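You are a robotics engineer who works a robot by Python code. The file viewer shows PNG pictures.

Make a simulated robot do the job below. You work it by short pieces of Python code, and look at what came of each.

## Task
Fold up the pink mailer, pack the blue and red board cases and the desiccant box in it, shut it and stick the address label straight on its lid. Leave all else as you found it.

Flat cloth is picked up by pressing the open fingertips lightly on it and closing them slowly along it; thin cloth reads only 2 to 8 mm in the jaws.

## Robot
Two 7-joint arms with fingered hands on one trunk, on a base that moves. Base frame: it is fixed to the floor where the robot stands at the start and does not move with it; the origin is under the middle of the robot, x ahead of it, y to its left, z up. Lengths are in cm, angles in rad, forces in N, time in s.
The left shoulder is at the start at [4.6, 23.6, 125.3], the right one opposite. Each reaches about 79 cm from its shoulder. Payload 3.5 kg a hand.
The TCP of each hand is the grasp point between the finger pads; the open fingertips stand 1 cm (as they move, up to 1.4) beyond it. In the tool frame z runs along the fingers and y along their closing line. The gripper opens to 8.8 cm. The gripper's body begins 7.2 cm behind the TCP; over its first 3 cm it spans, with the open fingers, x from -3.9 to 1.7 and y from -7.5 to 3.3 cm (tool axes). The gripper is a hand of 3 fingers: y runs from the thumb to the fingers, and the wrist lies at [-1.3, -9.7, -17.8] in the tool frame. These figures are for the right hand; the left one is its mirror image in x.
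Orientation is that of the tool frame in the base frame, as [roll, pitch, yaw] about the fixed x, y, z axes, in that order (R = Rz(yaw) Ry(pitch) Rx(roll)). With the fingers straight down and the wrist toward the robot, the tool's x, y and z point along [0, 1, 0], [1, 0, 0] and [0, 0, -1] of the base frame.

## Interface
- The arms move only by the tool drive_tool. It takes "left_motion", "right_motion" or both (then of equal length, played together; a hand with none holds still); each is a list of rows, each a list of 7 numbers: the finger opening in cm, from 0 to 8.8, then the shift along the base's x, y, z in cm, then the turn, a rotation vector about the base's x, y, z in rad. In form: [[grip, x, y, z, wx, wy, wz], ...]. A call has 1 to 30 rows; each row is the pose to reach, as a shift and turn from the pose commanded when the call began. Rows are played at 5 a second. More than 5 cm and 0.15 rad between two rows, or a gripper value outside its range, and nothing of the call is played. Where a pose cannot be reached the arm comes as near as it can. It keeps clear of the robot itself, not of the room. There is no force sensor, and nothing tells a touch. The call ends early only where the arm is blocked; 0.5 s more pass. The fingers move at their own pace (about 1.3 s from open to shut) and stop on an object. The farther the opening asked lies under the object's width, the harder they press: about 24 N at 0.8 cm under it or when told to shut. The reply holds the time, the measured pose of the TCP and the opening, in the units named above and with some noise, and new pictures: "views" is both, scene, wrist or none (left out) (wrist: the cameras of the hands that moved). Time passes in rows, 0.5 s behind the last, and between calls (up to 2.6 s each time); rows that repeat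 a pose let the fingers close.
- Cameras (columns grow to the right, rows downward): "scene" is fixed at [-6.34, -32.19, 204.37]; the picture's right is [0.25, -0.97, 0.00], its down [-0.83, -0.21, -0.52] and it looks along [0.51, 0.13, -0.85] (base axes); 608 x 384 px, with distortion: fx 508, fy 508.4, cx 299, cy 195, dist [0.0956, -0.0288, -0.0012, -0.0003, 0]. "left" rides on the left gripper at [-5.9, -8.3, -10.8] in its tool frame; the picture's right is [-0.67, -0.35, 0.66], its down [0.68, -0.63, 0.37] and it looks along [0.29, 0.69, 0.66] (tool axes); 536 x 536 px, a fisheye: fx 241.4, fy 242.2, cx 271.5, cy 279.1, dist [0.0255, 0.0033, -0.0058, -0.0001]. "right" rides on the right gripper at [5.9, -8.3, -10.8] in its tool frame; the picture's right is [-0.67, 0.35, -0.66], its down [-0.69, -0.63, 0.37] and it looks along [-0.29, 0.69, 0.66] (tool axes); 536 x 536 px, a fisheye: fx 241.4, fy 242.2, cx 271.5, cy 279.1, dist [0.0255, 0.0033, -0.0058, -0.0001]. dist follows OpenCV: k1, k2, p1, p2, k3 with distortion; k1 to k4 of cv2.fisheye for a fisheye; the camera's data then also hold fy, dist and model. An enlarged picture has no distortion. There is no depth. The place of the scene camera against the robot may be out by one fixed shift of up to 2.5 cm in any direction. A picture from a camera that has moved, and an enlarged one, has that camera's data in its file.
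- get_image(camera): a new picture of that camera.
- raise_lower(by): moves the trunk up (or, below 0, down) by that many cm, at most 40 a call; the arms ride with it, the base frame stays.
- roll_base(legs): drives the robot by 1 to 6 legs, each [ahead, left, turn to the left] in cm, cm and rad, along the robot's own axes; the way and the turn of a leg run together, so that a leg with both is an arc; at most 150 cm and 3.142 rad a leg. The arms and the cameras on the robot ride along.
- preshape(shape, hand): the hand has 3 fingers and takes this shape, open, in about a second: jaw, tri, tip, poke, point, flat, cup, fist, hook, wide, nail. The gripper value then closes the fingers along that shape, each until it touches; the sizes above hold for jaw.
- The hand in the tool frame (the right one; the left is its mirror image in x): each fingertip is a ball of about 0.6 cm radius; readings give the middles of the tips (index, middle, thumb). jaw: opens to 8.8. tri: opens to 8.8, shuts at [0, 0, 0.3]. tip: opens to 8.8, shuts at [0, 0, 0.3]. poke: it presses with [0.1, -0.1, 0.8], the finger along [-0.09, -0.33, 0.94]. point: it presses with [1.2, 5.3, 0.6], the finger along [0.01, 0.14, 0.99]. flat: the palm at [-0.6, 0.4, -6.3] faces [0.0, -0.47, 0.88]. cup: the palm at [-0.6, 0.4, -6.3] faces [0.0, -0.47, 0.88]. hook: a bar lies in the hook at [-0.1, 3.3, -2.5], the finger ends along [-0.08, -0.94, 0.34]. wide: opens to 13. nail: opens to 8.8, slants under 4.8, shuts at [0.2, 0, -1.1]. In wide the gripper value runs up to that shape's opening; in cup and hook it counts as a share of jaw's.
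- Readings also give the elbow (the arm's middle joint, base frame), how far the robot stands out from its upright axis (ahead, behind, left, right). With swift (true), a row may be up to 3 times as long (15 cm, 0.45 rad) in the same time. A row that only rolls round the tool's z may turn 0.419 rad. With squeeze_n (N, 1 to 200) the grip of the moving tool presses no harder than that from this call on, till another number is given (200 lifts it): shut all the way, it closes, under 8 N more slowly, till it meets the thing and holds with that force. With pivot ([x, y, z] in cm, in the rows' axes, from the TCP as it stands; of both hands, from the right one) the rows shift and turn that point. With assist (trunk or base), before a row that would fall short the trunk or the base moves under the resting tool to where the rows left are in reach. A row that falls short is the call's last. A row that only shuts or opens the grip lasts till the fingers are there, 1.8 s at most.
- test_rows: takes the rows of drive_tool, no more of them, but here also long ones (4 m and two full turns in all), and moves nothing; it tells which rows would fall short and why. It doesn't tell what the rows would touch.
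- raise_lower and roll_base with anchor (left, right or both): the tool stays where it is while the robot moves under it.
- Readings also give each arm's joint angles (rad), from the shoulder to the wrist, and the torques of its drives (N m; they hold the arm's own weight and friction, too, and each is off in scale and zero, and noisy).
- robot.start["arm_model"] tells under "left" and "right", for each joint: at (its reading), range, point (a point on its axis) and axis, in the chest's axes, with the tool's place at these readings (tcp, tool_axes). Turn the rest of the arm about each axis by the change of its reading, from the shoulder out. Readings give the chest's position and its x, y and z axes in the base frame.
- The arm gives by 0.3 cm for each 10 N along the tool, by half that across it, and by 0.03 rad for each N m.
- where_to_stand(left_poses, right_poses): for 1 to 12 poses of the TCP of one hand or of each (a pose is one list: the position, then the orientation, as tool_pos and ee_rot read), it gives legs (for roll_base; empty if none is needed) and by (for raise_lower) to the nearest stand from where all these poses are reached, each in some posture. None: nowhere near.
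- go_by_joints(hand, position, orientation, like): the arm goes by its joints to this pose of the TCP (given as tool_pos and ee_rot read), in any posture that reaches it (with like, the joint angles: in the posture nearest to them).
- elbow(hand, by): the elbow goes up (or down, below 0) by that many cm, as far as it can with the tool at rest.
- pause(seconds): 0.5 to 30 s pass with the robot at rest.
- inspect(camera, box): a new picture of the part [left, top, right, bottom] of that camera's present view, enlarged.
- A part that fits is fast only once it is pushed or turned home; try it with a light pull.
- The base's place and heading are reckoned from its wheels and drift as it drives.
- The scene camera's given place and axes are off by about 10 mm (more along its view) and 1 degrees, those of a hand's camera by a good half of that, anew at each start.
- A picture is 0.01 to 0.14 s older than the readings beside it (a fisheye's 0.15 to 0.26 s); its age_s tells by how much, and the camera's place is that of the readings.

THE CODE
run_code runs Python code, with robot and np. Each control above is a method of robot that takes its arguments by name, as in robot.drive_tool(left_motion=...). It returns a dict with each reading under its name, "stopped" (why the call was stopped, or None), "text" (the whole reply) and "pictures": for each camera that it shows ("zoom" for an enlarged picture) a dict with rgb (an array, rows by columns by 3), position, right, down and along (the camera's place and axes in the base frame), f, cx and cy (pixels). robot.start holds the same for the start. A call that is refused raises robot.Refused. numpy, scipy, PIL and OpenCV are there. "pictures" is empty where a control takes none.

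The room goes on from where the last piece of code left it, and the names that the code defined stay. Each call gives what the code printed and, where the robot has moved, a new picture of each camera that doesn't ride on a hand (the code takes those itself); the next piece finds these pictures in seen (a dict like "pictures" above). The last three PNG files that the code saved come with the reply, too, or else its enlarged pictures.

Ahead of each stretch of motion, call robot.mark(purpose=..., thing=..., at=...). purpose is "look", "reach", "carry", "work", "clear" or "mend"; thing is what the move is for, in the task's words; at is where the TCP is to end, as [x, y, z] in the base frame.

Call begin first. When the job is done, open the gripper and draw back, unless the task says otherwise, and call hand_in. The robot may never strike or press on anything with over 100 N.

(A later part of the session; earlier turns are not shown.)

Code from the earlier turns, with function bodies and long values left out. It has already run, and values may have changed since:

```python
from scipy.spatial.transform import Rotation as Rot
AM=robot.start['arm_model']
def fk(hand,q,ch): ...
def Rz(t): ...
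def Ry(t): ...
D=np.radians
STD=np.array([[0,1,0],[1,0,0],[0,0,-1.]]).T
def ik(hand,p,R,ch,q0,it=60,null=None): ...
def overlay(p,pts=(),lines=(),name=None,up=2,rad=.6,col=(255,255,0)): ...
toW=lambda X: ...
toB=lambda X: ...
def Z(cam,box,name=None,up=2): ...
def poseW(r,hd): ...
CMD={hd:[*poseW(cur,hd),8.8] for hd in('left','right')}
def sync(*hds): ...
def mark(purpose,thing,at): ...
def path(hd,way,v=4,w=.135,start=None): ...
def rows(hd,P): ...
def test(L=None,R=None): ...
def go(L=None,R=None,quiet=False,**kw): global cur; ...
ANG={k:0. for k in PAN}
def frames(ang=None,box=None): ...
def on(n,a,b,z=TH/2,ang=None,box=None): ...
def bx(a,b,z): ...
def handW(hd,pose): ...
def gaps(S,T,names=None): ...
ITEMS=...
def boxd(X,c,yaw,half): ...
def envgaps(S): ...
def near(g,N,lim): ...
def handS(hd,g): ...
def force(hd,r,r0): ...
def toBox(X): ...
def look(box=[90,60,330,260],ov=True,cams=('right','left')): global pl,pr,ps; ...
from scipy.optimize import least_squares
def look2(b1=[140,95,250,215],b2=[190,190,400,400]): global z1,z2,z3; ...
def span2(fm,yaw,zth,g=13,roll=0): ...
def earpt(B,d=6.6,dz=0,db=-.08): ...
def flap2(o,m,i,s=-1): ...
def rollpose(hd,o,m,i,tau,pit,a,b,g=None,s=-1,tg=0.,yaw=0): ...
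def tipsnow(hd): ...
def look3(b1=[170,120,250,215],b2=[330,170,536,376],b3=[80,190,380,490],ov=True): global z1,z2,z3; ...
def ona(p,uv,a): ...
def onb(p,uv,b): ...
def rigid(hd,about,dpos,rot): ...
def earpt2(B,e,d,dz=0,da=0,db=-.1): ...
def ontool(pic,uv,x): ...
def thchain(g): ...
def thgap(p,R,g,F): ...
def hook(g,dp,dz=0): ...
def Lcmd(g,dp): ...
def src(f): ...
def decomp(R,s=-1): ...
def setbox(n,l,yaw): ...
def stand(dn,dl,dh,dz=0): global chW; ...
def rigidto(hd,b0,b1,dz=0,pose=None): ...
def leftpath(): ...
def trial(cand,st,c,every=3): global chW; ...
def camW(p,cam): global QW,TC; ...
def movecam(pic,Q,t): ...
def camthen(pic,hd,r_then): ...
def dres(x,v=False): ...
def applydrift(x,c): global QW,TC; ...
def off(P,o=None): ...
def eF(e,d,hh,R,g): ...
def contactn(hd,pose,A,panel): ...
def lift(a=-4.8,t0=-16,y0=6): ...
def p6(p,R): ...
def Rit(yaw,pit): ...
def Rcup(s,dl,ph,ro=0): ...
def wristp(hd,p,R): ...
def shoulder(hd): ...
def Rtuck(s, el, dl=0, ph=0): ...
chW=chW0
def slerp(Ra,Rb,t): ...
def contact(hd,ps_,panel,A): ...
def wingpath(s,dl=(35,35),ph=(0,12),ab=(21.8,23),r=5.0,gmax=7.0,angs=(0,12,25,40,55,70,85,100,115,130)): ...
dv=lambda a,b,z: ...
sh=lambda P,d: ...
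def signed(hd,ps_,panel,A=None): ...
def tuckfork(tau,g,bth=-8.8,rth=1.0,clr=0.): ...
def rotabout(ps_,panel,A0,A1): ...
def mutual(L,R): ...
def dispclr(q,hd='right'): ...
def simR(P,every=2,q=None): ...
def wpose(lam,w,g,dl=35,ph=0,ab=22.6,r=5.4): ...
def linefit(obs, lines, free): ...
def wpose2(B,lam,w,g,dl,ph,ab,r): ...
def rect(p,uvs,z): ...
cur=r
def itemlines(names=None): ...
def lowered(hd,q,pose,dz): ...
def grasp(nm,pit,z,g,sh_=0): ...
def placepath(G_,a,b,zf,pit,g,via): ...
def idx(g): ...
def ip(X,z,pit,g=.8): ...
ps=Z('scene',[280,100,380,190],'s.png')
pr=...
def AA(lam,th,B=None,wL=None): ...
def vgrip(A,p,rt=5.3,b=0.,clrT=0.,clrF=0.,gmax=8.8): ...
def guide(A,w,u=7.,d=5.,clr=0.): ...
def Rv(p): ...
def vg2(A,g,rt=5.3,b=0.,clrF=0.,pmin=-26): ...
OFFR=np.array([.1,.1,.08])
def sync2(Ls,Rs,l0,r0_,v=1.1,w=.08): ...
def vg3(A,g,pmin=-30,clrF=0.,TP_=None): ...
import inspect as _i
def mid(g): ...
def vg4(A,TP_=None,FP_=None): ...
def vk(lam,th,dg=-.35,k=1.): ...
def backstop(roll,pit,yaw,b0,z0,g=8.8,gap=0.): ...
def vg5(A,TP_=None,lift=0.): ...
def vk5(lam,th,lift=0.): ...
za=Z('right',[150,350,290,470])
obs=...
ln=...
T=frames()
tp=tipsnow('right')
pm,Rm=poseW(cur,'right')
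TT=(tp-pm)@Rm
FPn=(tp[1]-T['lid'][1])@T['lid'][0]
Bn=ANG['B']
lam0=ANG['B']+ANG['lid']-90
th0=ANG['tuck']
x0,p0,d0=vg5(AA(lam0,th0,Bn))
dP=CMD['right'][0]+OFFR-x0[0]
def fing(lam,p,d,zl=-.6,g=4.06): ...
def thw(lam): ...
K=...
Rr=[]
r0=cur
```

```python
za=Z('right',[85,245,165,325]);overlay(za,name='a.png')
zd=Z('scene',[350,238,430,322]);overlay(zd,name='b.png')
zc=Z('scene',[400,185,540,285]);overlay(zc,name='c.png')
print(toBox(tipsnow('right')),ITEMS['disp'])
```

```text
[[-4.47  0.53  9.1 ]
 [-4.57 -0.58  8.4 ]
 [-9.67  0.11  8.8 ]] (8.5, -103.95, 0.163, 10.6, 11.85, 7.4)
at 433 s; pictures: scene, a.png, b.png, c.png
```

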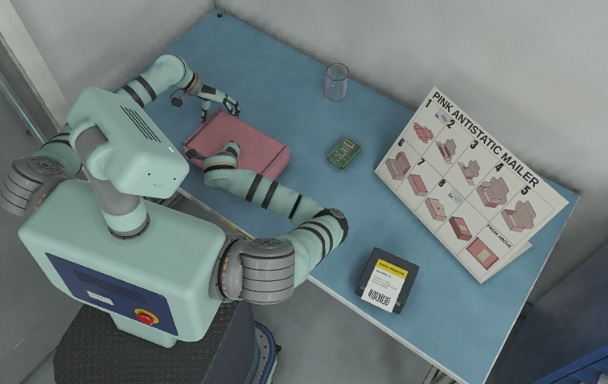

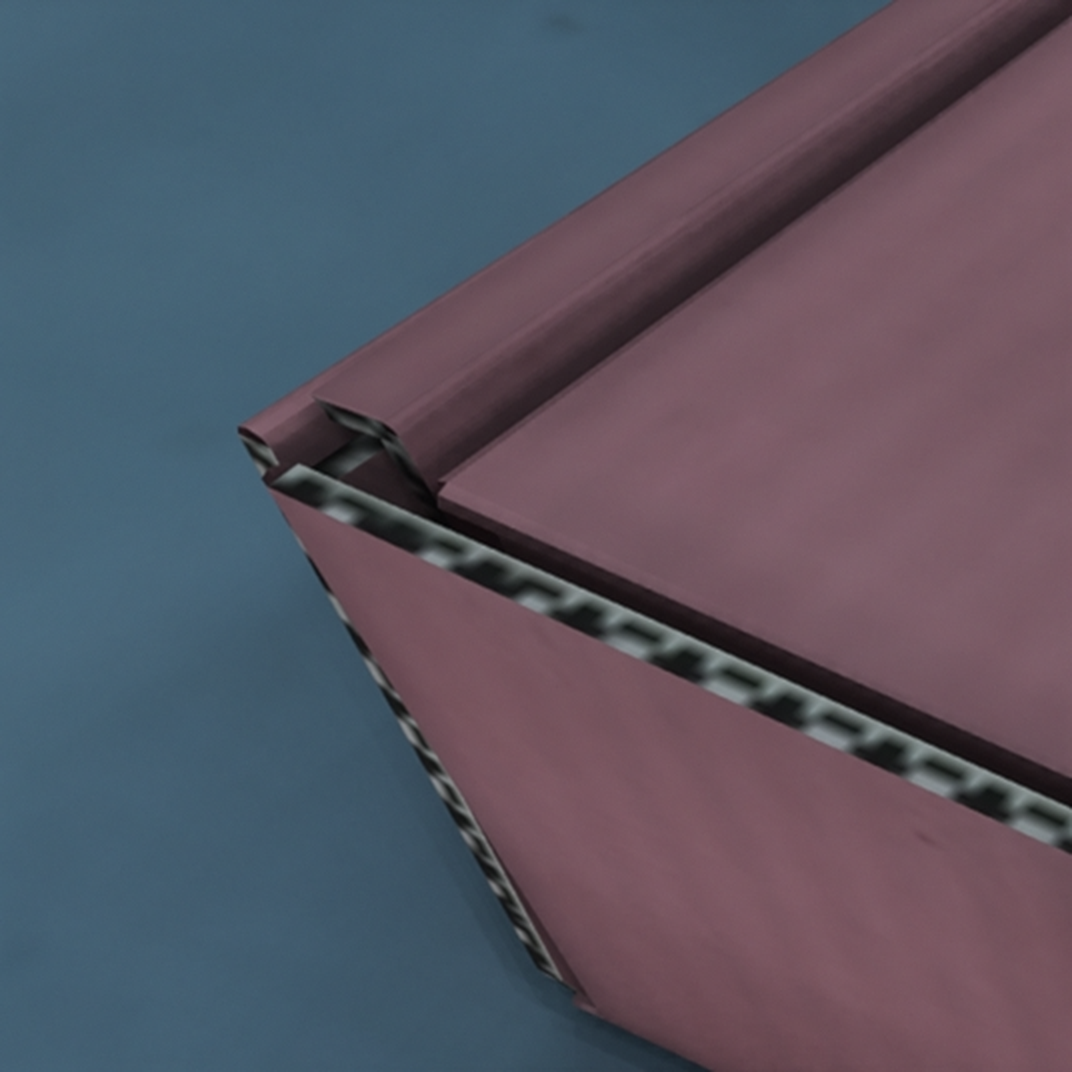

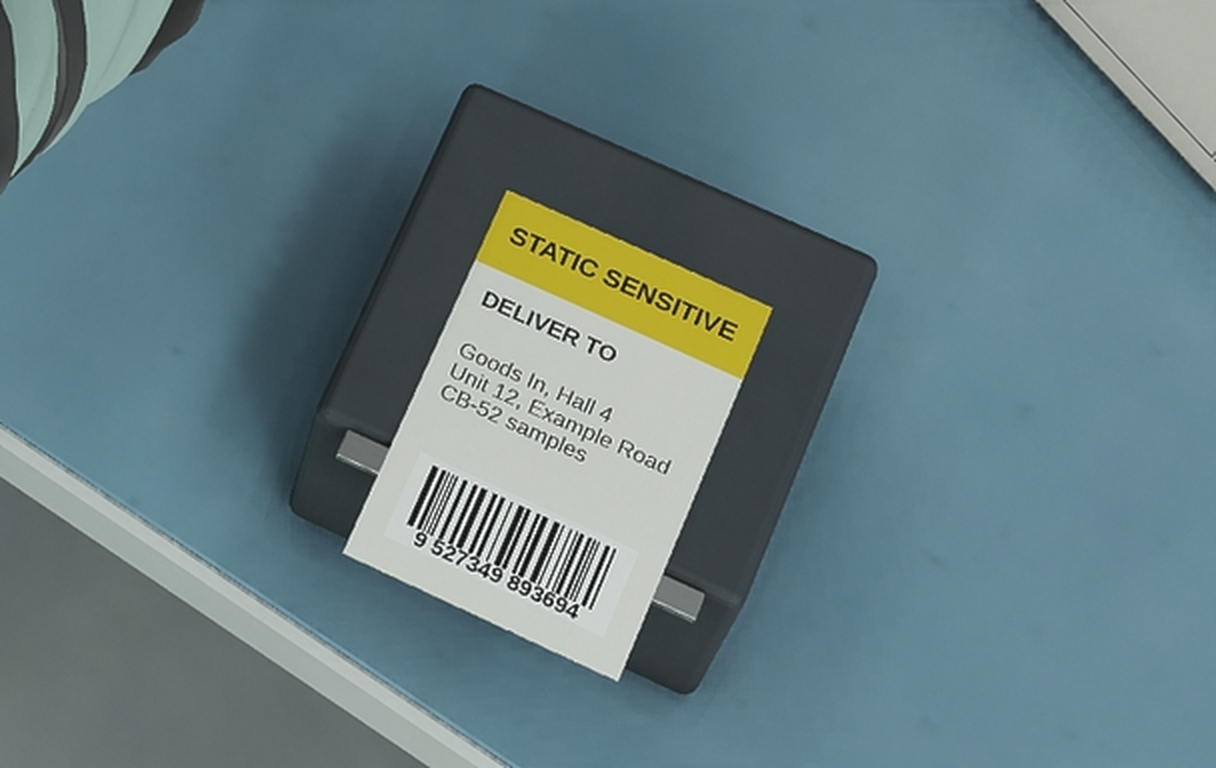

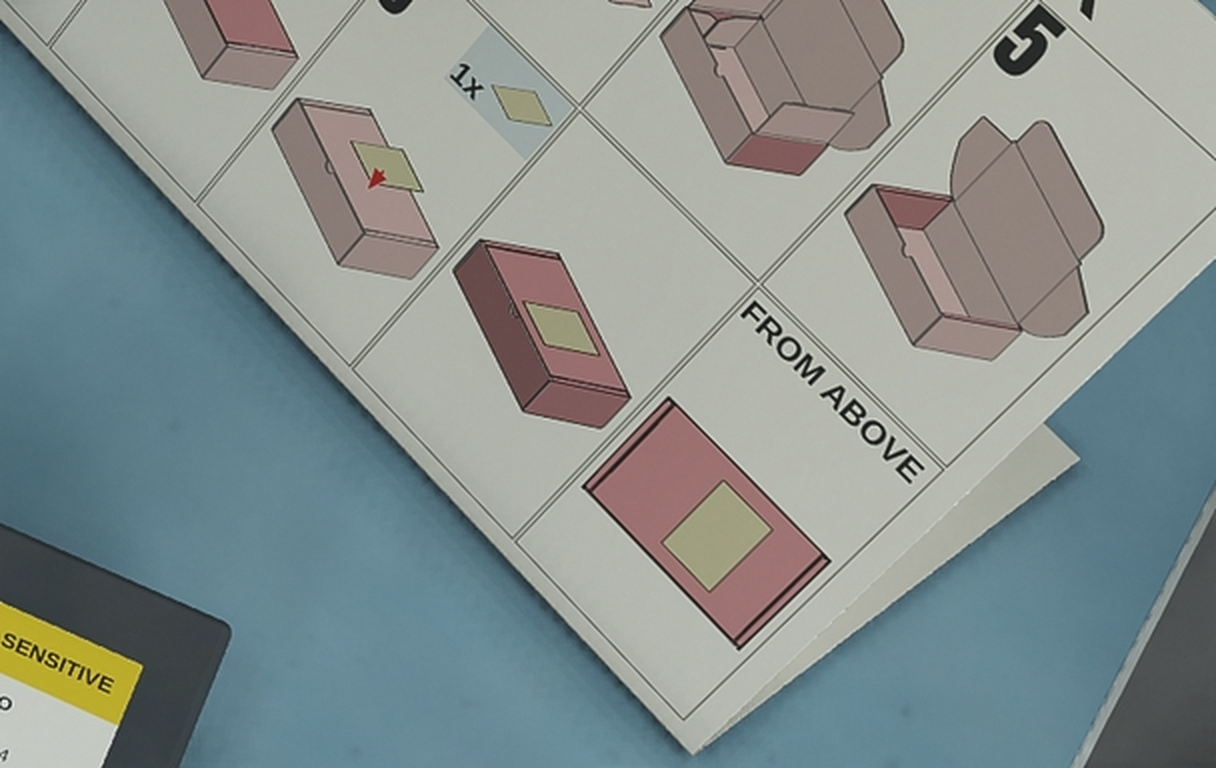

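```python
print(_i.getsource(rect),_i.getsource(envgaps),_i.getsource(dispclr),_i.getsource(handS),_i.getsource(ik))
for z in(7.0,7.4,7.8): print(z,rect(zd,[(343,552),(506,190),(773,308),(618,682)],z))
print({k:(v['range'] if isinstance(v,dict) and 'range' in v else None) for k,v in robot.start['arm_model']['right'].items()} if isinstance(robot.start['arm_model']['right'],dict) else robot.start['arm_model']['right'])
S,N=handS('right',0.)
for n in np.unique(N): print(n,S[N==n][::max(1,(N==n).sum()//6)].round(1).tolist())
```

```text
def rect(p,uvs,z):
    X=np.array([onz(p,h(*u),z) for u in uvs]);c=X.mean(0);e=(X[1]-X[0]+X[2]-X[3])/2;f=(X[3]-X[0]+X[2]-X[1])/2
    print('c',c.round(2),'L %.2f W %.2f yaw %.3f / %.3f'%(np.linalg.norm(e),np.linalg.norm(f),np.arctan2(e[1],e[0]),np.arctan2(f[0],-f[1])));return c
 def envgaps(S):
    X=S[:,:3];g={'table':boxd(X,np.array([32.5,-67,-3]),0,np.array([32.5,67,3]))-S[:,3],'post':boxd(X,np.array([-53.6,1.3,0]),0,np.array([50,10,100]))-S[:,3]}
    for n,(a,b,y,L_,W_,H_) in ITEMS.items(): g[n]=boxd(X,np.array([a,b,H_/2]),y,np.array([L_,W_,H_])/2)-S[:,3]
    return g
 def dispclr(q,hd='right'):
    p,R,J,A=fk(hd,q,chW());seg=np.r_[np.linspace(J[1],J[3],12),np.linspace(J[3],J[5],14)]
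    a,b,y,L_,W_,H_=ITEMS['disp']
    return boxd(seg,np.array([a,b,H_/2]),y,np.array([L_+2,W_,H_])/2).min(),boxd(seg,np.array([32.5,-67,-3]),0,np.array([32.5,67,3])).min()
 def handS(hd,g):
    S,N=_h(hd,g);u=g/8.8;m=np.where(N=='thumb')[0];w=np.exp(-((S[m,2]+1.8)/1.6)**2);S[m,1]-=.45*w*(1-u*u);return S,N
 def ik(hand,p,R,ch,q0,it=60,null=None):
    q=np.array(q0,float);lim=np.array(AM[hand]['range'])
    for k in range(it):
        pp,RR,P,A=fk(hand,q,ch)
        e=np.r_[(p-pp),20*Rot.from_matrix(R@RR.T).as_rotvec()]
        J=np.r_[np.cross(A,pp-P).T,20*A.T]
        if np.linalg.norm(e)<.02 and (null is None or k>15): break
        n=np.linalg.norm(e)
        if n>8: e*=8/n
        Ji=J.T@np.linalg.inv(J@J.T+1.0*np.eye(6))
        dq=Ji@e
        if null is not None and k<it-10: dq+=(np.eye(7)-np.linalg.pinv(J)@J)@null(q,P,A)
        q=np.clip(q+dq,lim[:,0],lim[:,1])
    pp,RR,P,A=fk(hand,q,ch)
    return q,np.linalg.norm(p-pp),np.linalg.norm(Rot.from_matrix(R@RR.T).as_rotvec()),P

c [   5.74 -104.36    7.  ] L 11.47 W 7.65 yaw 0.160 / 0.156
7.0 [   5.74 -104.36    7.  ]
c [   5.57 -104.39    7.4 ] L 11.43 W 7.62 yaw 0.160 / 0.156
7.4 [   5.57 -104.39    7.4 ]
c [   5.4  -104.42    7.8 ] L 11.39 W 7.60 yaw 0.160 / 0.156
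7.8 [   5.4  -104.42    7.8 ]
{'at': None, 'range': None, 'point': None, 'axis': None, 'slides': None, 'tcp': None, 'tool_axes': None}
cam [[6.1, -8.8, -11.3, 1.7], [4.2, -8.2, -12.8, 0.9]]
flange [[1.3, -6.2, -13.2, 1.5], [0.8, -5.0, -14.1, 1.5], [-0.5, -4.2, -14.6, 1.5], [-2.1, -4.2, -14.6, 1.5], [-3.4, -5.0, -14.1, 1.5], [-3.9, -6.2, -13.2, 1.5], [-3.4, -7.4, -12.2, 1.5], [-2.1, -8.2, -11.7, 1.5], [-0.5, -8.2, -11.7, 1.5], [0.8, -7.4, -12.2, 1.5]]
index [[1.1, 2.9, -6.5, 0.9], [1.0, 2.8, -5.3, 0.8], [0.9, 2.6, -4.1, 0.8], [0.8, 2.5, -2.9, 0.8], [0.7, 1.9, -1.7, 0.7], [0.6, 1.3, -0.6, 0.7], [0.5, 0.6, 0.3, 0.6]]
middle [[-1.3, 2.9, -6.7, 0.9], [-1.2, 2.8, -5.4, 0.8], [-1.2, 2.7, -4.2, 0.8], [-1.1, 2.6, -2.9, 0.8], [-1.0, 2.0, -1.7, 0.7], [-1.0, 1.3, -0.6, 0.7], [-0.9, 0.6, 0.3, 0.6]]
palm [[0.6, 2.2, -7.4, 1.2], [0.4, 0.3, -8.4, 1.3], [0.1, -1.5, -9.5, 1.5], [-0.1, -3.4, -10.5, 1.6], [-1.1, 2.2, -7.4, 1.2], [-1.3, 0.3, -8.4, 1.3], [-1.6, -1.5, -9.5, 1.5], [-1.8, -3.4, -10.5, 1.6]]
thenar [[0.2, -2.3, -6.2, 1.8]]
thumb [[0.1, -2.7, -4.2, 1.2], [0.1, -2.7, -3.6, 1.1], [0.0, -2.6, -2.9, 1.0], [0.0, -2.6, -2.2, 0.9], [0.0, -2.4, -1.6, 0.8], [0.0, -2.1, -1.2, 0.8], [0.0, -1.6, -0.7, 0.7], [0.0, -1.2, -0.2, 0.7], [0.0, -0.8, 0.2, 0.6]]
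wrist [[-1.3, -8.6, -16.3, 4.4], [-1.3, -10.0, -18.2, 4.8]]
at 433 s; pictures: none, as the robot has not moved
```

```python
print(np.array(AM['right']['range']).round(2).tolist())
LAB=np.array([5.57,-104.39,7.4]);LY=.158
def Rlab(yaw,pit,up=False,dy=0.):  # label heading yaw (W), tool z pitched down by pit, hand yawed dy on the label
    R=Rz(yaw)@Ry(D(pit))@Rz(D(dy))@Ry(D(-90))@STD
    return R@Rz(np.pi) if up else R
print(Rlab(0,0).round(2))
pick=LAB+Rz(LY)@np.array([-5.7+1.2,0,0])
place=bx(-4.3,-2.1,11.2)
rng=np.random.default_rng(0);lim=np.array(AM['right']['range'])
def sols(p,R,n=60):
    out=[]
    for k in range(n):
        q,e1,e2,J=ik('right',p,R,chW(),rng.uniform(lim[:,0],lim[:,1]),it=80)
        if e1<.1 and e2<.01: out.append((np.minimum(q-lim[:,0],lim[:,1]-q).min(),q,J))
    out.sort(key=lambda t:-t[0]);return out
for up in(False,True):
  for dy in(0,25):
    for nm,p,R in(('pick',pick,Rlab(LY,0,up,dy)),('place',place,Rlab(0,20,up,dy))):
        o=sols(p,R);print('up' if up else 'down',dy,nm,len(o),'wr',wristp('right',p,R).round())
        for m,q,J in o[:3]: print('    m %.2f'%m,q,'elb',J[3].round(),'clr %.1f %.1f'%dispclr(q))
```

```text
[[-1.15, 2.97], [-0.4, 2.57], [-2.57, 2.57], [0.03, 2.51], [-2.86, 2.86], [-2.86, 2.86], [-3.0, 3.0]]
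[[ 0.  0.  1.]
 [ 1.  0.  0.]
 [ 0.  1. -0.]]
down 0 pick 15 wr [ -16. -109.   -2.]
    m 0.56 [-0.52  1.05 -0.66  1.59  0.22  2.31 -1.11] elb [ -25. -115.   24.] clr 19.1 16.2
    m 0.54 [-0.61  0.94 -0.47  1.58  0.22  2.11 -0.92] elb [ -28. -114.   23.] clr 19.1 16.2
    m 0.53 [-0.62  0.92 -0.44  1.58  0.22  2.09 -0.89] elb [ -28. -114.   23.] clr 19.1 16.2
down 0 place 28 wr [ -7. -53.   8.]
    m 0.46 [ 0.71  0.06 -1.36  1.46 -0.49 -2.22  2.37] elb [ -3. -81.  13.] clr 19.7 10.6
    m 0.45 [ 0.67  0.05 -1.32  1.46 -0.58 -2.15  2.32] elb [ -4. -81.  12.] clr 19.6 10.6
    m 0.42 [ 0.57  0.02 -1.22  1.46 -0.79 -1.98  2.21] elb [ -6. -81.  11.] clr 19.9 10.6
down 25 pick 23 wr [ -13. -116.   -2.]
    m 0.67 [-0.48  0.27  0.58  1.37 -0.84  1.93  0.35] elb [ -32. -101.   13.] clr 17.1 12.9
    m 0.62 [-0.53  0.38  0.42  1.36 -0.68  1.9   0.24] elb [ -33. -104.   15.] clr 17.1 12.9
    m 0.61 [-0.52  1.02 -0.47  1.36 -0.08  2.25 -0.61] elb [ -25. -115.   24.] clr 17.1 12.9
down 25 place 19 wr [ -5. -60.   7.]
    m 0.72 [ 0.84  0.32 -1.55  1.68  1.32  1.98 -1.85] elb [  3. -86.  16.] clr 15.0 8.8
    m 0.72 [ 0.78  0.32 -1.48  1.68  1.31  1.88 -1.83] elb [  1. -87.  15.] clr 13.9 8.8
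    m 0.71 [ 0.73  0.31 -1.44  1.68  1.3   1.81 -1.81] elb [  0. -87.  14.] clr 13.3 8.8
up 0 pick 35 wr [ -17. -107.   17.]
    m 0.17 [-0.93  0.17  0.54  2.34 -2.17  0.79 -0.84] elb [-44. -99.  21.] clr 21.3 23.8
    m 0.17 [-0.87  1.81 -0.61  2.34 -0.82 -1.25 -0.24] elb [ -14. -118.   44.] clr 21.3 23.9
    m 0.17 [-0.81  1.82 -0.68  2.35 -0.81 -1.26 -0.23] elb [ -13. -118.   43.] clr 21.3 23.8
up 0 place 26 wr [ -0. -50.  26.]
    m 0.65 [ 1.55  0.25 -1.55  1.7   1.52 -1.96 -0.4 ] elb [ 10. -76.  34.] clr 34.3 26.4
    m 0.28 [ 0.74 -0.12 -0.81  1.68  1.92  2.57  0.15] elb [ -4. -76.  14.] clr 24.9 14.7
    m 0.27 [ 0.73 -0.13 -0.8   1.68  1.91  2.56  0.14] elb [ -4. -76.  14.] clr 25.0 14.7
up 25 pick 21 wr [ -14. -114.   17.]
    m 0.38 [-0.64  0.11  0.9   2.13 -2.11  1.59 -1.65] elb [-38. -98.  15.] clr 20.3 22.3
    m 0.38 [-0.6   0.09  0.93  2.13 -2.15  1.65 -1.68] elb [-37. -97.  14.] clr 20.3 22.3
    m 0.38 [-0.56  0.05  0.98  2.14 -2.21  1.73 -1.71] elb [-36. -96.  13.] clr 20.3 22.3
up 25 place 27 wr [  1. -58.  26.]
    m 0.56 [ 0.8   0.24 -0.94  1.95  0.93 -2.05 -1.28] elb [  2. -84.  16.] clr 16.6 15.6
    m 0.55 [ 0.98  0.35 -1.1   1.96  1.02 -1.95 -1.12] elb [  6. -85.  20.] clr 18.1 20.0
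    m 0.55 [ 1.    0.36 -1.12  1.96  1.03 -1.93 -1.1 ] elb [  7. -85.  21.] clr 18.4 20.6
at 433 s; pictures: none, as the robot has not moved
```

```python
r0p=(CMD['right'][0]+OFFR,CMD['right'][1],CMD['right'][2])
def simN(P,q=None,hd='right',k=.6):
    q=np.array(cur[hd+'_joint angles'] if q is None else q);c=chW();out=[];lim=np.array(AM[hd]['range']);mid_=lim.mean(1);hw=(lim[:,1]-lim[:,0])/2
    nul=lambda q,P_,A:-k*.05*((q-mid_)/hw)**5
    for p,R,g in P:
        q,e1,e2,J=ik(hd,p,R,c,q,it=30,null=nul);out.append((q,e1,e2,J))
    return out
for dy,ph in((0,0),(20,0),(0,15),(20,15)):
    Rp=Rlab(LY,ph,False,dy);pre=pick-Rp[:,2]*5
    way=[(r0p[0]+[-1,-2,5],slerp(r0p[1],Rp,.08),3.5),(np.array([6,-75,17.]),slerp(r0p[1],Rp,.45),3.5),(np.array([-2,-98,13.]),slerp(r0p[1],Rp,.85),3.5),(pre,Rp,3.5),(pick,Rp,3.5)]
    P=path('right',way,v=4.5,w=.146,start=r0p);o=simN(P)
    Rq=Rlab(0,20,False,dy)
    P2=path('right',[(pick+[-3,0,5],Rp,0),(np.array([8,-80,17.]),slerp(Rp,Rq,.6),0),(place+[0,0,3],Rq,0),(place,Rq,0)],v=4.5,start=P[-1]);o2=simN(P2,q=o[-1][0])
    print(dy,ph,len(P),len(P2),'max err',max(t[1] for t in o+o2).round(2))
    for t in (o[::4]+o[-1:]+o2[3::5]+o2[-1:]): print('    ',t[0],'elb',t[3][3].round(),'wr',t[3][5].round(),'e %.1f'%t[1],'clr %.0f %.0f'%dispclr(t[0]))
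    test(R=P);test(R=P+P2)
```

```text
0 0 19 17 max err 8.81
     [ 0.84  0.37 -1.06  2.08  0.66 -1.91  2.46] elb [  4. -88.  17.] wr [ -1. -60.  25.] e 0.0 clr 15 17
     [ 0.45  0.54 -1.01  2.51  0.21 -2.05  2.2 ] elb [ -4. -97.  13.] wr [ -8. -71.  25.] e 0.5 clr 8 13
     [-0.2   1.09 -0.91  2.51 -0.78 -1.49  2.25] elb [ -18. -114.   22.] wr [-13. -87.  15.] e 7.4 clr 19 20
     [-0.78  1.18 -0.59  2.26 -1.48 -1.72  3.  ] elb [ -27. -117.   31.] wr [-20. -99.  10.] e 0.3 clr 21 22
     [-0.78  0.85 -0.36  1.6  -1.57 -2.16  3.  ] elb [ -33. -113.   25.] wr [ -22. -110.   -1.] e 2.4 clr 25 22
     [-0.66  0.89 -0.38  1.61 -1.57 -2.03  3.  ] elb [ -30. -114.   24.] wr [ -17. -109.   -2.] e 2.1 clr 19 17
     [-0.74  1.02 -0.47  2.04 -1.56 -1.86  3.  ] elb [ -29. -116.   27.] wr [ -17. -102.    5.] e 0.7 clr 19 18
     [-0.24  0.76 -0.8   2.33 -1.42 -1.44  2.22] elb [ -22. -109.   15.] wr [-11. -82.  11.] e 0.0 clr 19 16
     [ 0.15  0.1  -0.96  1.87 -1.35 -1.43  1.85] elb [-16. -88.   7.] wr [ -8. -61.  11.] e 0.0 clr 21 14
     [ 0.3  -0.13 -0.95  1.45 -1.33 -1.54  2.02] elb [-14. -80.   9.] wr [ -7. -53.   8.] e 0.0 clr 25 11
test 19 ['right hand would fall short: row 5, 6, 7, 8, 9, 10, 11, 12, 13, 14, 15, 16, 17, 18, 19 (row 5: joint 4 at its end (1 is at the shoulder); short by 0.7 cm and 0.017 rad; another posture of the arm reaches the last pose; with assist the robot looks for a place from which the rows are in reach)']
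test 36 ['right hand would fall short: row 4, 5, 6, 7, 8, 9, 10, 11, 12, 13, 14, 15, 16, 17, 18, 19, 20, 21, 22, 23, 24 (row 4: joint 4 at its end (1 is at the shoulder); short by 0.7 cm and 0.017 rad; another posture of the arm reaches the last pose; with assist the robot looks for a place from which the rows are in reach)']
20 0 19 17 max err 8.94
     [ 0.84  0.38 -1.06  2.08  0.65 -1.88  2.45] elb [  4. -88.  17.] wr [ -1. -61.  25.] e 0.0 clr 15 17
     [ 0.46  0.65 -1.01  2.51  0.17 -1.85  2.19] elb [  -3. -100.   14.] wr [ -7. -73.  24.] e 1.3 clr 8 15
     [-0.33  1.22 -0.74  2.51 -0.93 -1.17  2.41] elb [ -18. -117.   26.] wr [-12. -91.  16.] e 6.3 clr 17 19
     [-0.75  1.36 -0.61  2.17 -1.56 -1.76  3.  ] elb [ -23. -119.   34.] wr [ -18. -104.   10.] e 1.2 clr 20 20
     [-0.73  0.98 -0.36  1.44 -1.57 -2.34  3.  ] elb [ -30. -115.   26.] wr [ -20. -117.   -1.] e 3.8 clr 24 20
     [-0.6   1.05 -0.46  1.48 -1.57 -2.22  3.  ] elb [ -26. -116.   26.] wr [ -15. -115.   -1.] e 3.3 clr 19 15
     [-0.67  1.25 -0.55  1.94 -1.57 -2.    3.  ] elb [ -24. -118.   31.] wr [ -15. -107.    5.] e 1.8 clr 17 16
     [-0.18  1.06 -0.84  2.33 -1.45 -1.39  2.61] elb [ -17. -114.   21.] wr [ -9. -88.  11.] e 0.0 clr 15 14
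     [ 0.19  0.35 -0.99  2.01 -1.29 -1.22  2.03] elb [-13. -95.   9.] wr [ -7. -67.  11.] e 0.0 clr 15 13
     [ 0.31  0.1  -1.    1.64 -1.32 -1.26  2.12] elb [-12. -86.   8.] wr [ -5. -59.   8.] e 0.0 clr 18 9
test 19 ['right hand would fall short: row 5, 6, 7, 8, 9, 10, 11, 12, 13, 14, 15, 16, 17, 18, 19 (row 5: joint 4 at its end (1 is at the shoulder); short by 1.6 cm and 0.035 rad; another posture of the arm reaches the last pose; with assist the robot looks for a place from which the rows are in reach)']
test 36 ['right hand would fall short: row 4, 5, 6, 7, 8, 9, 10, 11, 12, 13, 14, 15, 16, 17, 18, 19, 20, 21, 22, 23, 24, 25 (row 4: joint 4 at its end (1 is at the shoulder); short by 1.6 cm and 0.035 rad; another posture of the arm reaches the last pose; with assist the robot looks for a place from which the rows are in reach)']
0 15 19 17 max err 11.94
     [ 0.84  0.37 -1.05  2.07  0.68 -1.91  2.46] elb [  4. -88.  17.] wr [ -1. -60.  25.] e 0.0 clr 15 17
     [ 0.46  0.52 -0.95  2.51  0.34 -2.09  2.18] elb [ -4. -97.  12.] wr [ -7. -71.  26.] e 0.8 clr 8 13
     [-0.28  1.12 -0.75  2.51 -0.54 -1.45  2.12] elb [ -19. -115.   24.] wr [-11. -89.  16.] e 11.7 clr 18 19
     [-0.92  1.28 -0.49  2.4  -1.38 -1.54  2.95] elb [ -27. -118.   35.] wr [-20. -99.  14.] e 0.0 clr 23 25
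     [-0.93  1.04 -0.36  1.83 -1.57 -1.88  3.  ] elb [ -32. -116.   31.] wr [ -23. -110.    4.] e 1.6 clr 26 23
     [-0.79  1.04 -0.38  1.8  -1.57 -1.75  3.  ] elb [ -30. -116.   29.] wr [ -18. -109.    3.] e 1.4 clr 21 18
     [-0.88  1.1  -0.39  2.19 -1.54 -1.63  3.  ] elb [ -30. -117.   31.] wr [ -18. -102.    9.] e 0.2 clr 20 21
     [-0.29  0.73 -0.75  2.41 -1.34 -1.33  2.08] elb [ -23. -109.   15.] wr [-12. -83.  13.] e 0.0 clr 20 18
     [ 0.12  0.08 -0.94  1.89 -1.35 -1.4   1.81] elb [-17. -88.   7.] wr [ -8. -61.  12.] e 0.0 clr 22 14
     [ 0.29 -0.14 -0.94  1.45 -1.35 -1.53  2.02] elb [-15. -80.   9.] wr [ -7. -53.   8.] e 0.0 clr 25 11
test 19 ['right hand would fall short: row 5, 6, 7, 8, 9, 10, 11, 12, 13, 14, 15, 16, 17, 18, 19 (row 5: joint 4 at its end (1 is at the shoulder); short by 0.9 cm and 0.017 rad; another posture of the arm reaches the last pose; with assist the robot looks for a place from which the rows are in reach)']
test 36 ['right hand would fall short: row 4, 5, 6, 7, 8, 9, 10, 11, 12, 13, 14, 15, 16, 17, 18, 19, 20, 21, 22, 23, 24 (row 4: joint 4 at its end (1 is at the shoulder); short by 0.9 cm and 0.017 rad; another posture of the arm reaches the last pose; with assist the robot looks for a place from which the rows are in reach)']
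20 15 19 17 max err 12.01
     [ 0.84  0.38 -1.06  2.08  0.67 -1.88  2.45] elb [  4. -88.  17.] wr [ -1. -61.  25.] e 0.0 clr 15 17
     [ 0.46  0.63 -0.95  2.51  0.3  -1.89  2.17] elb [ -3. -99.  14.] wr [ -6. -73.  25.] e 1.6 clr 8 14
     [-0.43  1.23 -0.55  2.51 -0.69 -1.08  2.26] elb [ -20. -117.   28.] wr [-10. -92.  17.] e 10.2 clr 16 20
     [-0.97  1.4  -0.39  2.28 -1.56 -1.5   3.  ] elb [ -24. -119.   38.] wr [ -18. -104.   13.] e 1.0 clr 21 23
     [-0.87  1.21 -0.41  1.64 -1.57 -2.07  3.  ] elb [ -27. -118.   33.] wr [ -21. -118.    5.] e 3.1 clr 25 21
     [-0.7   1.23 -0.51  1.66 -1.57 -1.96  3.  ] elb [ -25. -118.   31.] wr [ -16. -115.    3.] e 2.7 clr 20 17
     [-0.83  1.34 -0.45  2.07 -1.56 -1.79  3.  ] elb [ -24. -119.   35.] wr [ -16. -108.    9.] e 1.5 clr 19 19
     [-0.27  1.03 -0.73  2.4  -1.4  -1.23  2.51] elb [ -19. -114.   21.] wr [-10. -88.  13.] e 0.0 clr 16 16
     [ 0.15  0.32 -0.95  2.02 -1.3  -1.15  1.97] elb [-14. -95.   8.] wr [ -7. -67.  11.] e 0.0 clr 16 13
     [ 0.29  0.08 -0.98  1.64 -1.36 -1.22  2.11] elb [-13. -86.   8.] wr [ -5. -59.   8.] e 0.0 clr 19 9
test 19 ['right hand would fall short: row 5, 6, 7, 8, 9, 10, 11, 12, 13, 14, 15, 16, 17, 18, 19 (row 5: joint 4 at its end (1 is at the shoulder); short by 1.7 cm and 0.035 rad; another posture of the arm reaches the last pose; with assist the robot looks for a place from which the rows are in reach)']
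test 36 ['right hand would fall short: row 4, 5, 6, 7, 8, 9, 10, 11, 12, 13, 14, 15, 16, 17, 18, 19, 20, 21, 22, 23, 24, 25 (row 4: joint 4 at its end (1 is at the shoulder); short by 1.7 cm and 0.035 rad; another posture of the arm reaches the last pose; with assist the robot looks for a place from which the rows are in reach)']
at 433 s; pictures: scene
```

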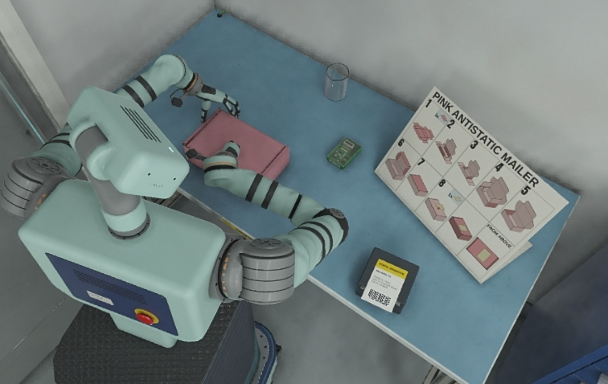

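```python
q=np.array(cur['right_joint angles']);p,R,J,A=fk('right',q,chW())
print('J',J.round(1));print('A',A.round(2));print('A tool',(A@R).round(2));print('J tool',((J-p)@R).round(1))
print('dots',[round(float(A[i]@A[i+1]),2) for i in range(6)],'fore',((J[5]-J[3])/np.linalg.norm(J[5]-J[3])@A.T).round(2))
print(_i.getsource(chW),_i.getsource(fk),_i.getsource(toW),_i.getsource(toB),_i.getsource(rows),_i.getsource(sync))
print(cur['text'])
```

```text
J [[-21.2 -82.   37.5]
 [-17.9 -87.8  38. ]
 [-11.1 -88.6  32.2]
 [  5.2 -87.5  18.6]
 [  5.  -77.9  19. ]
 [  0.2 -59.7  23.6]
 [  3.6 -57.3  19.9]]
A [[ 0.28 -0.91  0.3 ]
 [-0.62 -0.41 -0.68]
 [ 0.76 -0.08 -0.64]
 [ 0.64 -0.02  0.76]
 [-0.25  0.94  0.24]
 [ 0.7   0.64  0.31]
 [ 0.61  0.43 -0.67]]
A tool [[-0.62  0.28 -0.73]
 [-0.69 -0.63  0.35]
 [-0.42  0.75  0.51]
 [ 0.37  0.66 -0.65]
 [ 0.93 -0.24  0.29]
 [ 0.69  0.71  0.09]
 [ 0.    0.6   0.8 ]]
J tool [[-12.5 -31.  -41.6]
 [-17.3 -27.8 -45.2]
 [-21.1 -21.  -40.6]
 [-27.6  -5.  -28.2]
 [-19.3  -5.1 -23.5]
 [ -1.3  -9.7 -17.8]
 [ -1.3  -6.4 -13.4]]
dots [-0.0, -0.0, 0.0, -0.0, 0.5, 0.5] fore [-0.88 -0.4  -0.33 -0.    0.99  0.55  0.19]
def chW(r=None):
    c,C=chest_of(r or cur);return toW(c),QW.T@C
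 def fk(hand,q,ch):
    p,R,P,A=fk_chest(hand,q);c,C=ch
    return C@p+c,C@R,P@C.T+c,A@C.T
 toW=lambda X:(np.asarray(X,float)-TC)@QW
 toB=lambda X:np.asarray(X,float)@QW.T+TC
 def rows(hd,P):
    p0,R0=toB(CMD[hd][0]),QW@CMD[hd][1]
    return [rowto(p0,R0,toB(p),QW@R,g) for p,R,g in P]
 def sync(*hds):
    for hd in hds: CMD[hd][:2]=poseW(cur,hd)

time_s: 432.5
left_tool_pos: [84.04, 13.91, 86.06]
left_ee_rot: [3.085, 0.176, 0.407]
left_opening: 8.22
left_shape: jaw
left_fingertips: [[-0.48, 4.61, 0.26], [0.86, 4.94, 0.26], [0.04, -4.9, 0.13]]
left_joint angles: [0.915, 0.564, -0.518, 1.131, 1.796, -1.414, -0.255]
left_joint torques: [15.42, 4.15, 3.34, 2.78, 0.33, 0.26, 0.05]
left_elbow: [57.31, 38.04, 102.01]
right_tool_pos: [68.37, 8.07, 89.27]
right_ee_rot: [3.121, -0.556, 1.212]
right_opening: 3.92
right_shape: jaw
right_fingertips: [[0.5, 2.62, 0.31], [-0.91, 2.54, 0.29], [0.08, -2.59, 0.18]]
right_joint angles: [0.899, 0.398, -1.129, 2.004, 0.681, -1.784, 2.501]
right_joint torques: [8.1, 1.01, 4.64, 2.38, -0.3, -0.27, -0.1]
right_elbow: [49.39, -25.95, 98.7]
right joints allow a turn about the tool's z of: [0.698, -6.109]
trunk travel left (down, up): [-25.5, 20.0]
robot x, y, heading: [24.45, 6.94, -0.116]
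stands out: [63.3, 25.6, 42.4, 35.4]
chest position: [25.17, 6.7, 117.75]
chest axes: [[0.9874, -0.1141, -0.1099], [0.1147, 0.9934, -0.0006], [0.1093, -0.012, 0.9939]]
at 433 s; pictures: none, as the robot has not moved
```

```python
def simC(P,q,c,hd='right',k=.6):
    q=np.array(q);out=[];lim=np.array(AM[hd]['range']);mid_=lim.mean(1);hw=(lim[:,1]-lim[:,0])/2
    nul=lambda q,P_,A:-k*.05*((q-mid_)/hw)**5
    for p,R,g in P:
        q,e1,e2,J=ik(hd,p,R,c,q,it=30,null=nul);out.append((q,e1,e2,J))
    return out
def segclr(J):
    seg=np.r_[np.linspace(J[1],J[3],12),np.linspace(J[3],J[5],14)];a,b,y,L_,W_,H_=ITEMS['disp']
    return boxd(seg,np.array([a,b,H_/2]),y,np.array([L_+2,W_,H_])/2).min(),boxd(seg,np.array([32.5,-67,-3]),0,np.array([32.5,67,3])).min()
c0=chW()
for up_,dy in((8,25),(8,10),(11,20)):
    c=(c0[0]+[-.5,0,up_],c0[1]);s0=(r0p[0]+[0,0,up_],r0p[1],4.06)
    Rp=Rlab(LY,0,True,dy);pre=pick-Rz(LY)@np.array([4.5,0,0])
    print('rot',np.degrees(Rot.from_matrix(Rp@s0[1].T).as_rotvec()).round(),'about tool',(np.degrees(Rot.from_matrix(Rp@s0[1].T).as_rotvec())@s0[1]).round())
    way=[(np.array([11,-66,19.]),slerp(s0[1],Rp,.4),3.5),(np.array([6,-85,16.]),slerp(s0[1],Rp,.8),3.5),(np.array([-3.5,-98,11.]),Rp,3.5),(pre,Rp,3.5),(pick,Rp,3.5)]
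    P=path('right',way,v=4.5,w=.146,start=s0);o=simC(P,cur['right_joint angles'],c)
    Rq=Rlab(0,18,True,dy)
    P2=path('right',[(pick+[-1,0,5],Rp,0),(np.array([8,-88,14.]),slerp(Rp,Rq,.3),0),(np.array([12,-70,15.]),slerp(Rp,Rq,.7),0),(place+[0,0,3],Rq,0),(place,Rq,0)],v=4.5,start=P[-1]);o2=simC(P2,o[-1][0],c)
    print(up_,dy,len(P),len(P2),'max err',max(t[1] for t in o+o2).round(2))
    for t in (o[::3]+o[-1:]+o2[1::3]+o2[-1:]): print('    ',t[0],'elb',t[3][3].round(),'wr',t[3][5].round(),'e %.1f'%t[1],'clr %.0f %.0f'%segclr(t[3]))
```

```text
rot [ 87.  57. -86.] about tool [  2.  86. 104.]
8 25 21 18 max err 15.41
     [ 0.77  0.44 -1.02  2.06  0.63 -1.74  2.49] elb [  3. -90.  24.] wr [  1. -62.  31.] e 0.0 clr 19 24
     [ 0.36  0.43 -0.7   2.27  0.54 -1.67  2.46] elb [ -7. -95.  19.] wr [  0. -71.  31.] e 0.0 clr 15 20
     [ 0.02  0.3  -0.37  2.4   0.6  -1.57  2.4 ] elb [-18. -96.  16.] wr [ -1. -78.  30.] e 0.0 clr 21 24
     [-0.32  0.19 -0.1   2.49  0.76 -1.38  2.35] elb [-29. -96.  18.] wr [ -4. -86.  28.] e 0.0 clr 24 27
     [-0.55  0.14  0.16  2.49  1.05 -1.25  2.37] elb [-35. -96.  20.] wr [ -7. -93.  26.] e 0.0 clr 22 27
     [-0.82  0.13  0.36  2.37  1.47 -1.07  2.24] elb [-42. -97.  26.] wr [ -14. -101.   23.] e 0.0 clr 22 27
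     [-0.89  0.19  0.54  2.05  1.94 -1.1   2.02] elb [-43. -99.  28.] wr [ -19. -111.   19.] e 0.0 clr 25 27
     [-0.73  0.28  0.58  1.89  1.94 -1.14  2.06] elb [ -39. -102.   26.] wr [ -14. -114.   17.] e 0.0 clr 20 22
     [-0.82  0.3   0.64  2.05  1.98 -1.18  2.19] elb [ -41. -102.   28.] wr [ -15. -114.   22.] e 0.0 clr 24 27
     [-0.7   0.22  0.44  2.32  1.45 -1.15  2.67] elb [ -39. -100.   24.] wr [ -10. -103.   24.] e 0.0 clr 21 26
     [-0.43 -0.12  0.27  2.46  1.04 -1.53  2.98] elb [-33. -89.  18.] wr [ -6. -92.  26.] e 0.0 clr 21 26
     [-0.29 -0.4  -0.    2.41  0.56 -1.65  3.  ] elb [-30. -79.  19.] wr [ -3. -82.  27.] e 0.9 clr 27 27
     [-0.21 -0.4  -0.24  2.19  0.14 -1.57  3.  ] elb [-28. -78.  18.] wr [ -1. -73.  26.] e 5.8 clr 32 25
     [-0.01 -0.4  -0.23  1.9  -0.16 -1.57  3.  ] elb [-24. -77.  18.] wr [  3. -66.  23.] e 15.4 clr 33 22
     [-0.04 -0.4  -0.21  1.83 -0.17 -1.43  3.  ] elb [-24. -77.  18.] wr [  2. -67.  20.] e 14.8 clr 32 20
rot [ 98.  47. -96.] about tool [-12.  96. 108.]
8 10 21 18 max err 22.34
     [ 0.76  0.43 -1.03  2.07  0.6  -1.74  2.5 ] elb [  2. -90.  24.] wr [  0. -62.  31.] e 0.0 clr 19 24
     [ 0.31  0.4  -0.71  2.27  0.42 -1.64  2.48] elb [ -9. -95.  18.] wr [ -1. -70.  30.] e 0.0 clr 15 20
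     [-0.05  0.24 -0.41  2.41  0.39 -1.47  2.41] elb [-21. -95.  16.] wr [ -2. -77.  29.] e 0.0 clr 23 25
     [-0.4   0.1  -0.18  2.5   0.47 -1.21  2.37] elb [-32. -94.  18.] wr [ -6. -84.  27.] e 0.0 clr 25 28
     [-0.63 -0.01  0.05  2.51  0.75 -1.07  2.4 ] elb [-38. -92.  21.] wr [-10. -90.  25.] e 0.0 clr 23 27
     [-0.88  0.    0.25  2.43  1.15 -0.85  2.37] elb [-44. -93.  27.] wr [-16. -97.  23.] e 0.0 clr 23 28
     [-0.98  0.14  0.41  2.15  1.7  -0.75  2.13] elb [-45. -97.  30.] wr [ -21. -107.   19.] e 0.0 clr 26 28
     [-0.82  0.25  0.45  2.01  1.69 -0.76  2.2 ] elb [ -41. -101.   27.] wr [ -16. -110.   17.] e 0.0 clr 21 23
     [-0.91  0.25  0.53  2.17  1.69 -0.82  2.35] elb [ -43. -101.   29.] wr [ -17. -110.   22.] e 0.0 clr 25 28
     [-0.7  -0.02  0.4   2.43  1.11 -1.13  2.85] elb [-40. -93.  23.] wr [-12. -99.  24.] e 0.0 clr 21 27
     [-0.48 -0.39  0.17  2.5   0.65 -1.41  2.98] elb [-35. -81.  20.] wr [ -7. -88.  26.] e 0.0 clr 23 27
     [-0.4  -0.4  -0.18  2.38  0.12 -1.42  3.  ] elb [-33. -79.  20.] wr [ -5. -78.  26.] e 2.6 clr 29 27
     [-0.3  -0.4  -0.34  2.13 -0.29 -1.39  3.  ] elb [-31. -78.  19.] wr [ -3. -70.  23.] e 9.1 clr 33 24
     [ 0.08 -0.4  -0.16  1.82 -0.56 -1.63  3.  ] elb [-21. -76.  18.] wr [  5. -66.  23.] e 22.3 clr 32 21
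     [ 0.06 -0.4  -0.13  1.77 -0.57 -1.53  3.  ] elb [-22. -76.  18.] wr [  5. -66.  20.] e 22.3 clr 32 20
rot [ 91.  54. -90.] about tool [ -3.  90. 106.]
11 20 21 18 max err 16.88
     [ 0.76  0.44 -1.03  2.06  0.61 -1.73  2.5 ] elb [  2. -90.  27.] wr [  1. -62.  34.] e 0.0 clr 22 27
     [ 0.33  0.44 -0.73  2.23  0.45 -1.58  2.46] elb [ -8. -96.  22.] wr [ -0. -70.  32.] e 0.0 clr 17 23
     [-0.04  0.33 -0.42  2.33  0.45 -1.38  2.39] elb [-19. -97.  20.] wr [ -1. -78.  30.] e 0.0 clr 23 27
     [-0.38  0.22 -0.17  2.41  0.6  -1.16  2.33] elb [-30. -97.  21.] wr [ -5. -85.  28.] e 0.0 clr 25 28
     [-0.59  0.15  0.07  2.4   0.9  -1.02  2.33] elb [-37. -97.  24.] wr [ -8. -92.  26.] e 0.0 clr 22 27
     [-0.84  0.18  0.24  2.29  1.34 -0.82  2.2 ] elb [-42. -98.  30.] wr [ -15. -100.   23.] e 0.0 clr 22 27
     [-0.92  0.25  0.39  1.98  1.92 -0.84  1.9 ] elb [ -43. -101.   32.] wr [ -20. -109.   19.] e 0.0 clr 25 27
     [-0.75  0.33  0.44  1.82  1.93 -0.89  1.95] elb [ -39. -103.   29.] wr [ -15. -113.   17.] e 0.0 clr 21 23
     [-0.86  0.34  0.51  2.    1.92 -0.92  2.09] elb [ -41. -103.   32.] wr [ -16. -113.   22.] e 0.0 clr 24 27
     [-0.73  0.22  0.33  2.26  1.29 -0.95  2.66] elb [ -39. -100.   28.] wr [ -11. -102.   24.] e 0.0 clr 21 26
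     [-0.48 -0.19  0.21  2.38  0.88 -1.35  2.9 ] elb [-35. -87.  22.] wr [ -7. -91.  26.] e 0.0 clr 22 27
     [-0.36 -0.4  -0.06  2.32  0.41 -1.43  3.  ] elb [-32. -79.  22.] wr [ -3. -80.  27.] e 0.9 clr 28 27
     [-0.26 -0.4  -0.25  2.1  -0.   -1.38  3.  ] elb [-30. -78.  22.] wr [ -2. -72.  25.] e 6.4 clr 32 25
     [-0.04 -0.4  -0.2   1.82 -0.31 -1.43  3.  ] elb [-24. -77.  21.] wr [  2. -66.  23.] e 16.9 clr 33 23
     [-0.05 -0.4  -0.16  1.75 -0.32 -1.3   3.  ] elb [-24. -77.  21.] wr [  2. -67.  20.] e 16.8 clr 32 20
at 433 s; pictures: none, as the robot has not moved
```

```python
lim=np.array(AM['right']['range'])
def marg(q): return np.minimum(q-lim[:,0],lim[:,1]-q).min()
def famsols(p,R,c,n=40,seed=0):
    rng=np.random.default_rng(seed);out=[]
    for k in range(n):
        q0=np.r_[rng.uniform([-1,-.2,-1.6,1],[1.4,1.6,1,2.3]),rng.uniform(-2.8,2.8),-rng.uniform(.5,2.5),rng.uniform(-3,3)]
        q,e1,e2,J=ik('right',p,R,c,q0,it=45)
        if e1<.1 and e2<.01 and q[5]<0: out.append((marg(q),q,J))
    out.sort(key=lambda t:-t[0]);return out
import time as _t;t0=_t.time()
for up,up_,dy,ph in((True,6,45,0),(True,6,65,0),(True,6,85,0),(False,0,0,25),(False,-5,0,10),(False,-5,-15,10),(False,0,60,0)):
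    c=(c0[0]+[0,0,up_],c0[1]);print('up' if up else 'down','trunk',up_,'dy',dy,'ph',ph)
    for nm,p,R in(('pick',pick,Rlab(LY,ph,up,dy)),('place',place,Rlab(0,18,up,dy))):
        o=famsols(p,R,c,30)
        for sg in(1,-1):
            oo=[t for t in o if t[1][6]*sg>0]
            if oo: m,q,J=oo[0];print('    ',nm,'m %.2f'%m,q,'elb',J[3].round(),'wr',J[5].round(),'clr %.0f %.0f'%segclr(J))
print(_t.time()-t0)
```

```text
up trunk 6 dy 45 ph 0
     pick m 0.73 [-0.36  1.71 -1.02  1.78 -2.04 -0.96  0.28] elb [ -13. -118.   46.] wr [ -10. -119.   17.] clr 18 20
     place m 0.60 [ 0.52  0.3  -0.83  1.92  0.71 -1.45 -2.03] elb [ -4. -90.  17.] wr [  3. -63.  25.] clr 14 18
up trunk 6 dy 65 ph 0
     pick m 0.50 [ 0.14  1.72 -1.48  1.61 -2.36 -1.12  0.5 ] elb [ -10. -117.   45.] wr [  -5. -122.   17.] clr 17 18
     place m 0.14 [ 1.87  0.39 -2.43  1.86 -0.44 -0.65  0.04] elb [ 11. -78.  49.] wr [  8. -67.  23.] clr 35 23
     place m 0.64 [ 0.94  0.69 -1.28  1.88  0.88 -0.74 -2.16] elb [  7. -95.  29.] wr [  8. -67.  23.] clr 21 23
up trunk 6 dy 85 ph 0
     pick m 0.34 [-0.38  0.73  0.52  1.42  2.52 -2.24  1.96] elb [ -24. -111.   24.] wr [   1. -123.   17.] clr 16 17
     place m 0.56 [ 1.5   0.69 -2.01  1.69 -2.09 -0.16  0.76] elb [ 12. -89.  42.] wr [ 14. -69.  21.] clr 30 21
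down trunk 0 dy 0 ph 25
     pick m 0.22 [ 0.12  1.51 -1.76  1.95 -0.51 -2.64 -2.5 ] elb [ -11. -117.   33.] wr [ -19. -110.    6.] clr 21 20
     place m 0.47 [ 0.79  0.07 -1.44  1.43 -0.33 -2.36  2.52] elb [ -1. -80.  14.] wr [ -7. -53.   7.] clr 20 10
down trunk -5 dy 0 ph 10
     pick m 0.35 [-0.45  1.45 -1.    1.94 -0.84 -2.51 -2.6 ] elb [ -18. -118.   28.] wr [ -18. -109.    1.] clr 20 18
     place m 0.49 [ 0.79  0.09 -1.35  1.6  -0.42 -2.29  2.3 ] elb [ -1. -81.   9.] wr [ -7. -53.   7.] clr 19 9
down trunk -5 dy -15 ph 10
     pick m 0.18 [-0.5   1.36 -0.91  2.03 -0.74 -2.53 -2.82] elb [ -20. -118.   26.] wr [ -18. -105.    1.] clr 20 18
     place m 0.32 [ 0.75 -0.08 -1.24  1.38 -0.44 -2.43  2.26] elb [ -4. -76.   9.] wr [ -6. -48.   7.] clr 23 10
down trunk 0 dy 60 ph 0
     pick m 0.12 [-0.3   0.83 -0.06  0.98 -1.84 -2.75 -1.02] elb [ -21. -112.   18.] wr [  -4. -122.   -2.] clr 14 4
     place m 0.03 [ 0.58  0.49 -1.21  1.62 -1.56 -1.06  2.97] elb [ -1. -94.  13.] wr [  3. -67.   4.] clr 8 4
     place m 0.22 [ 0.01 -0.18 -0.29  1.59  2.56 -0.68 -2.02] elb [-21. -83.   8.] wr [  3. -67.   4.] clr 26 4
15.243004560470581
at 433 s; pictures: none, as the robot has not moved
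```

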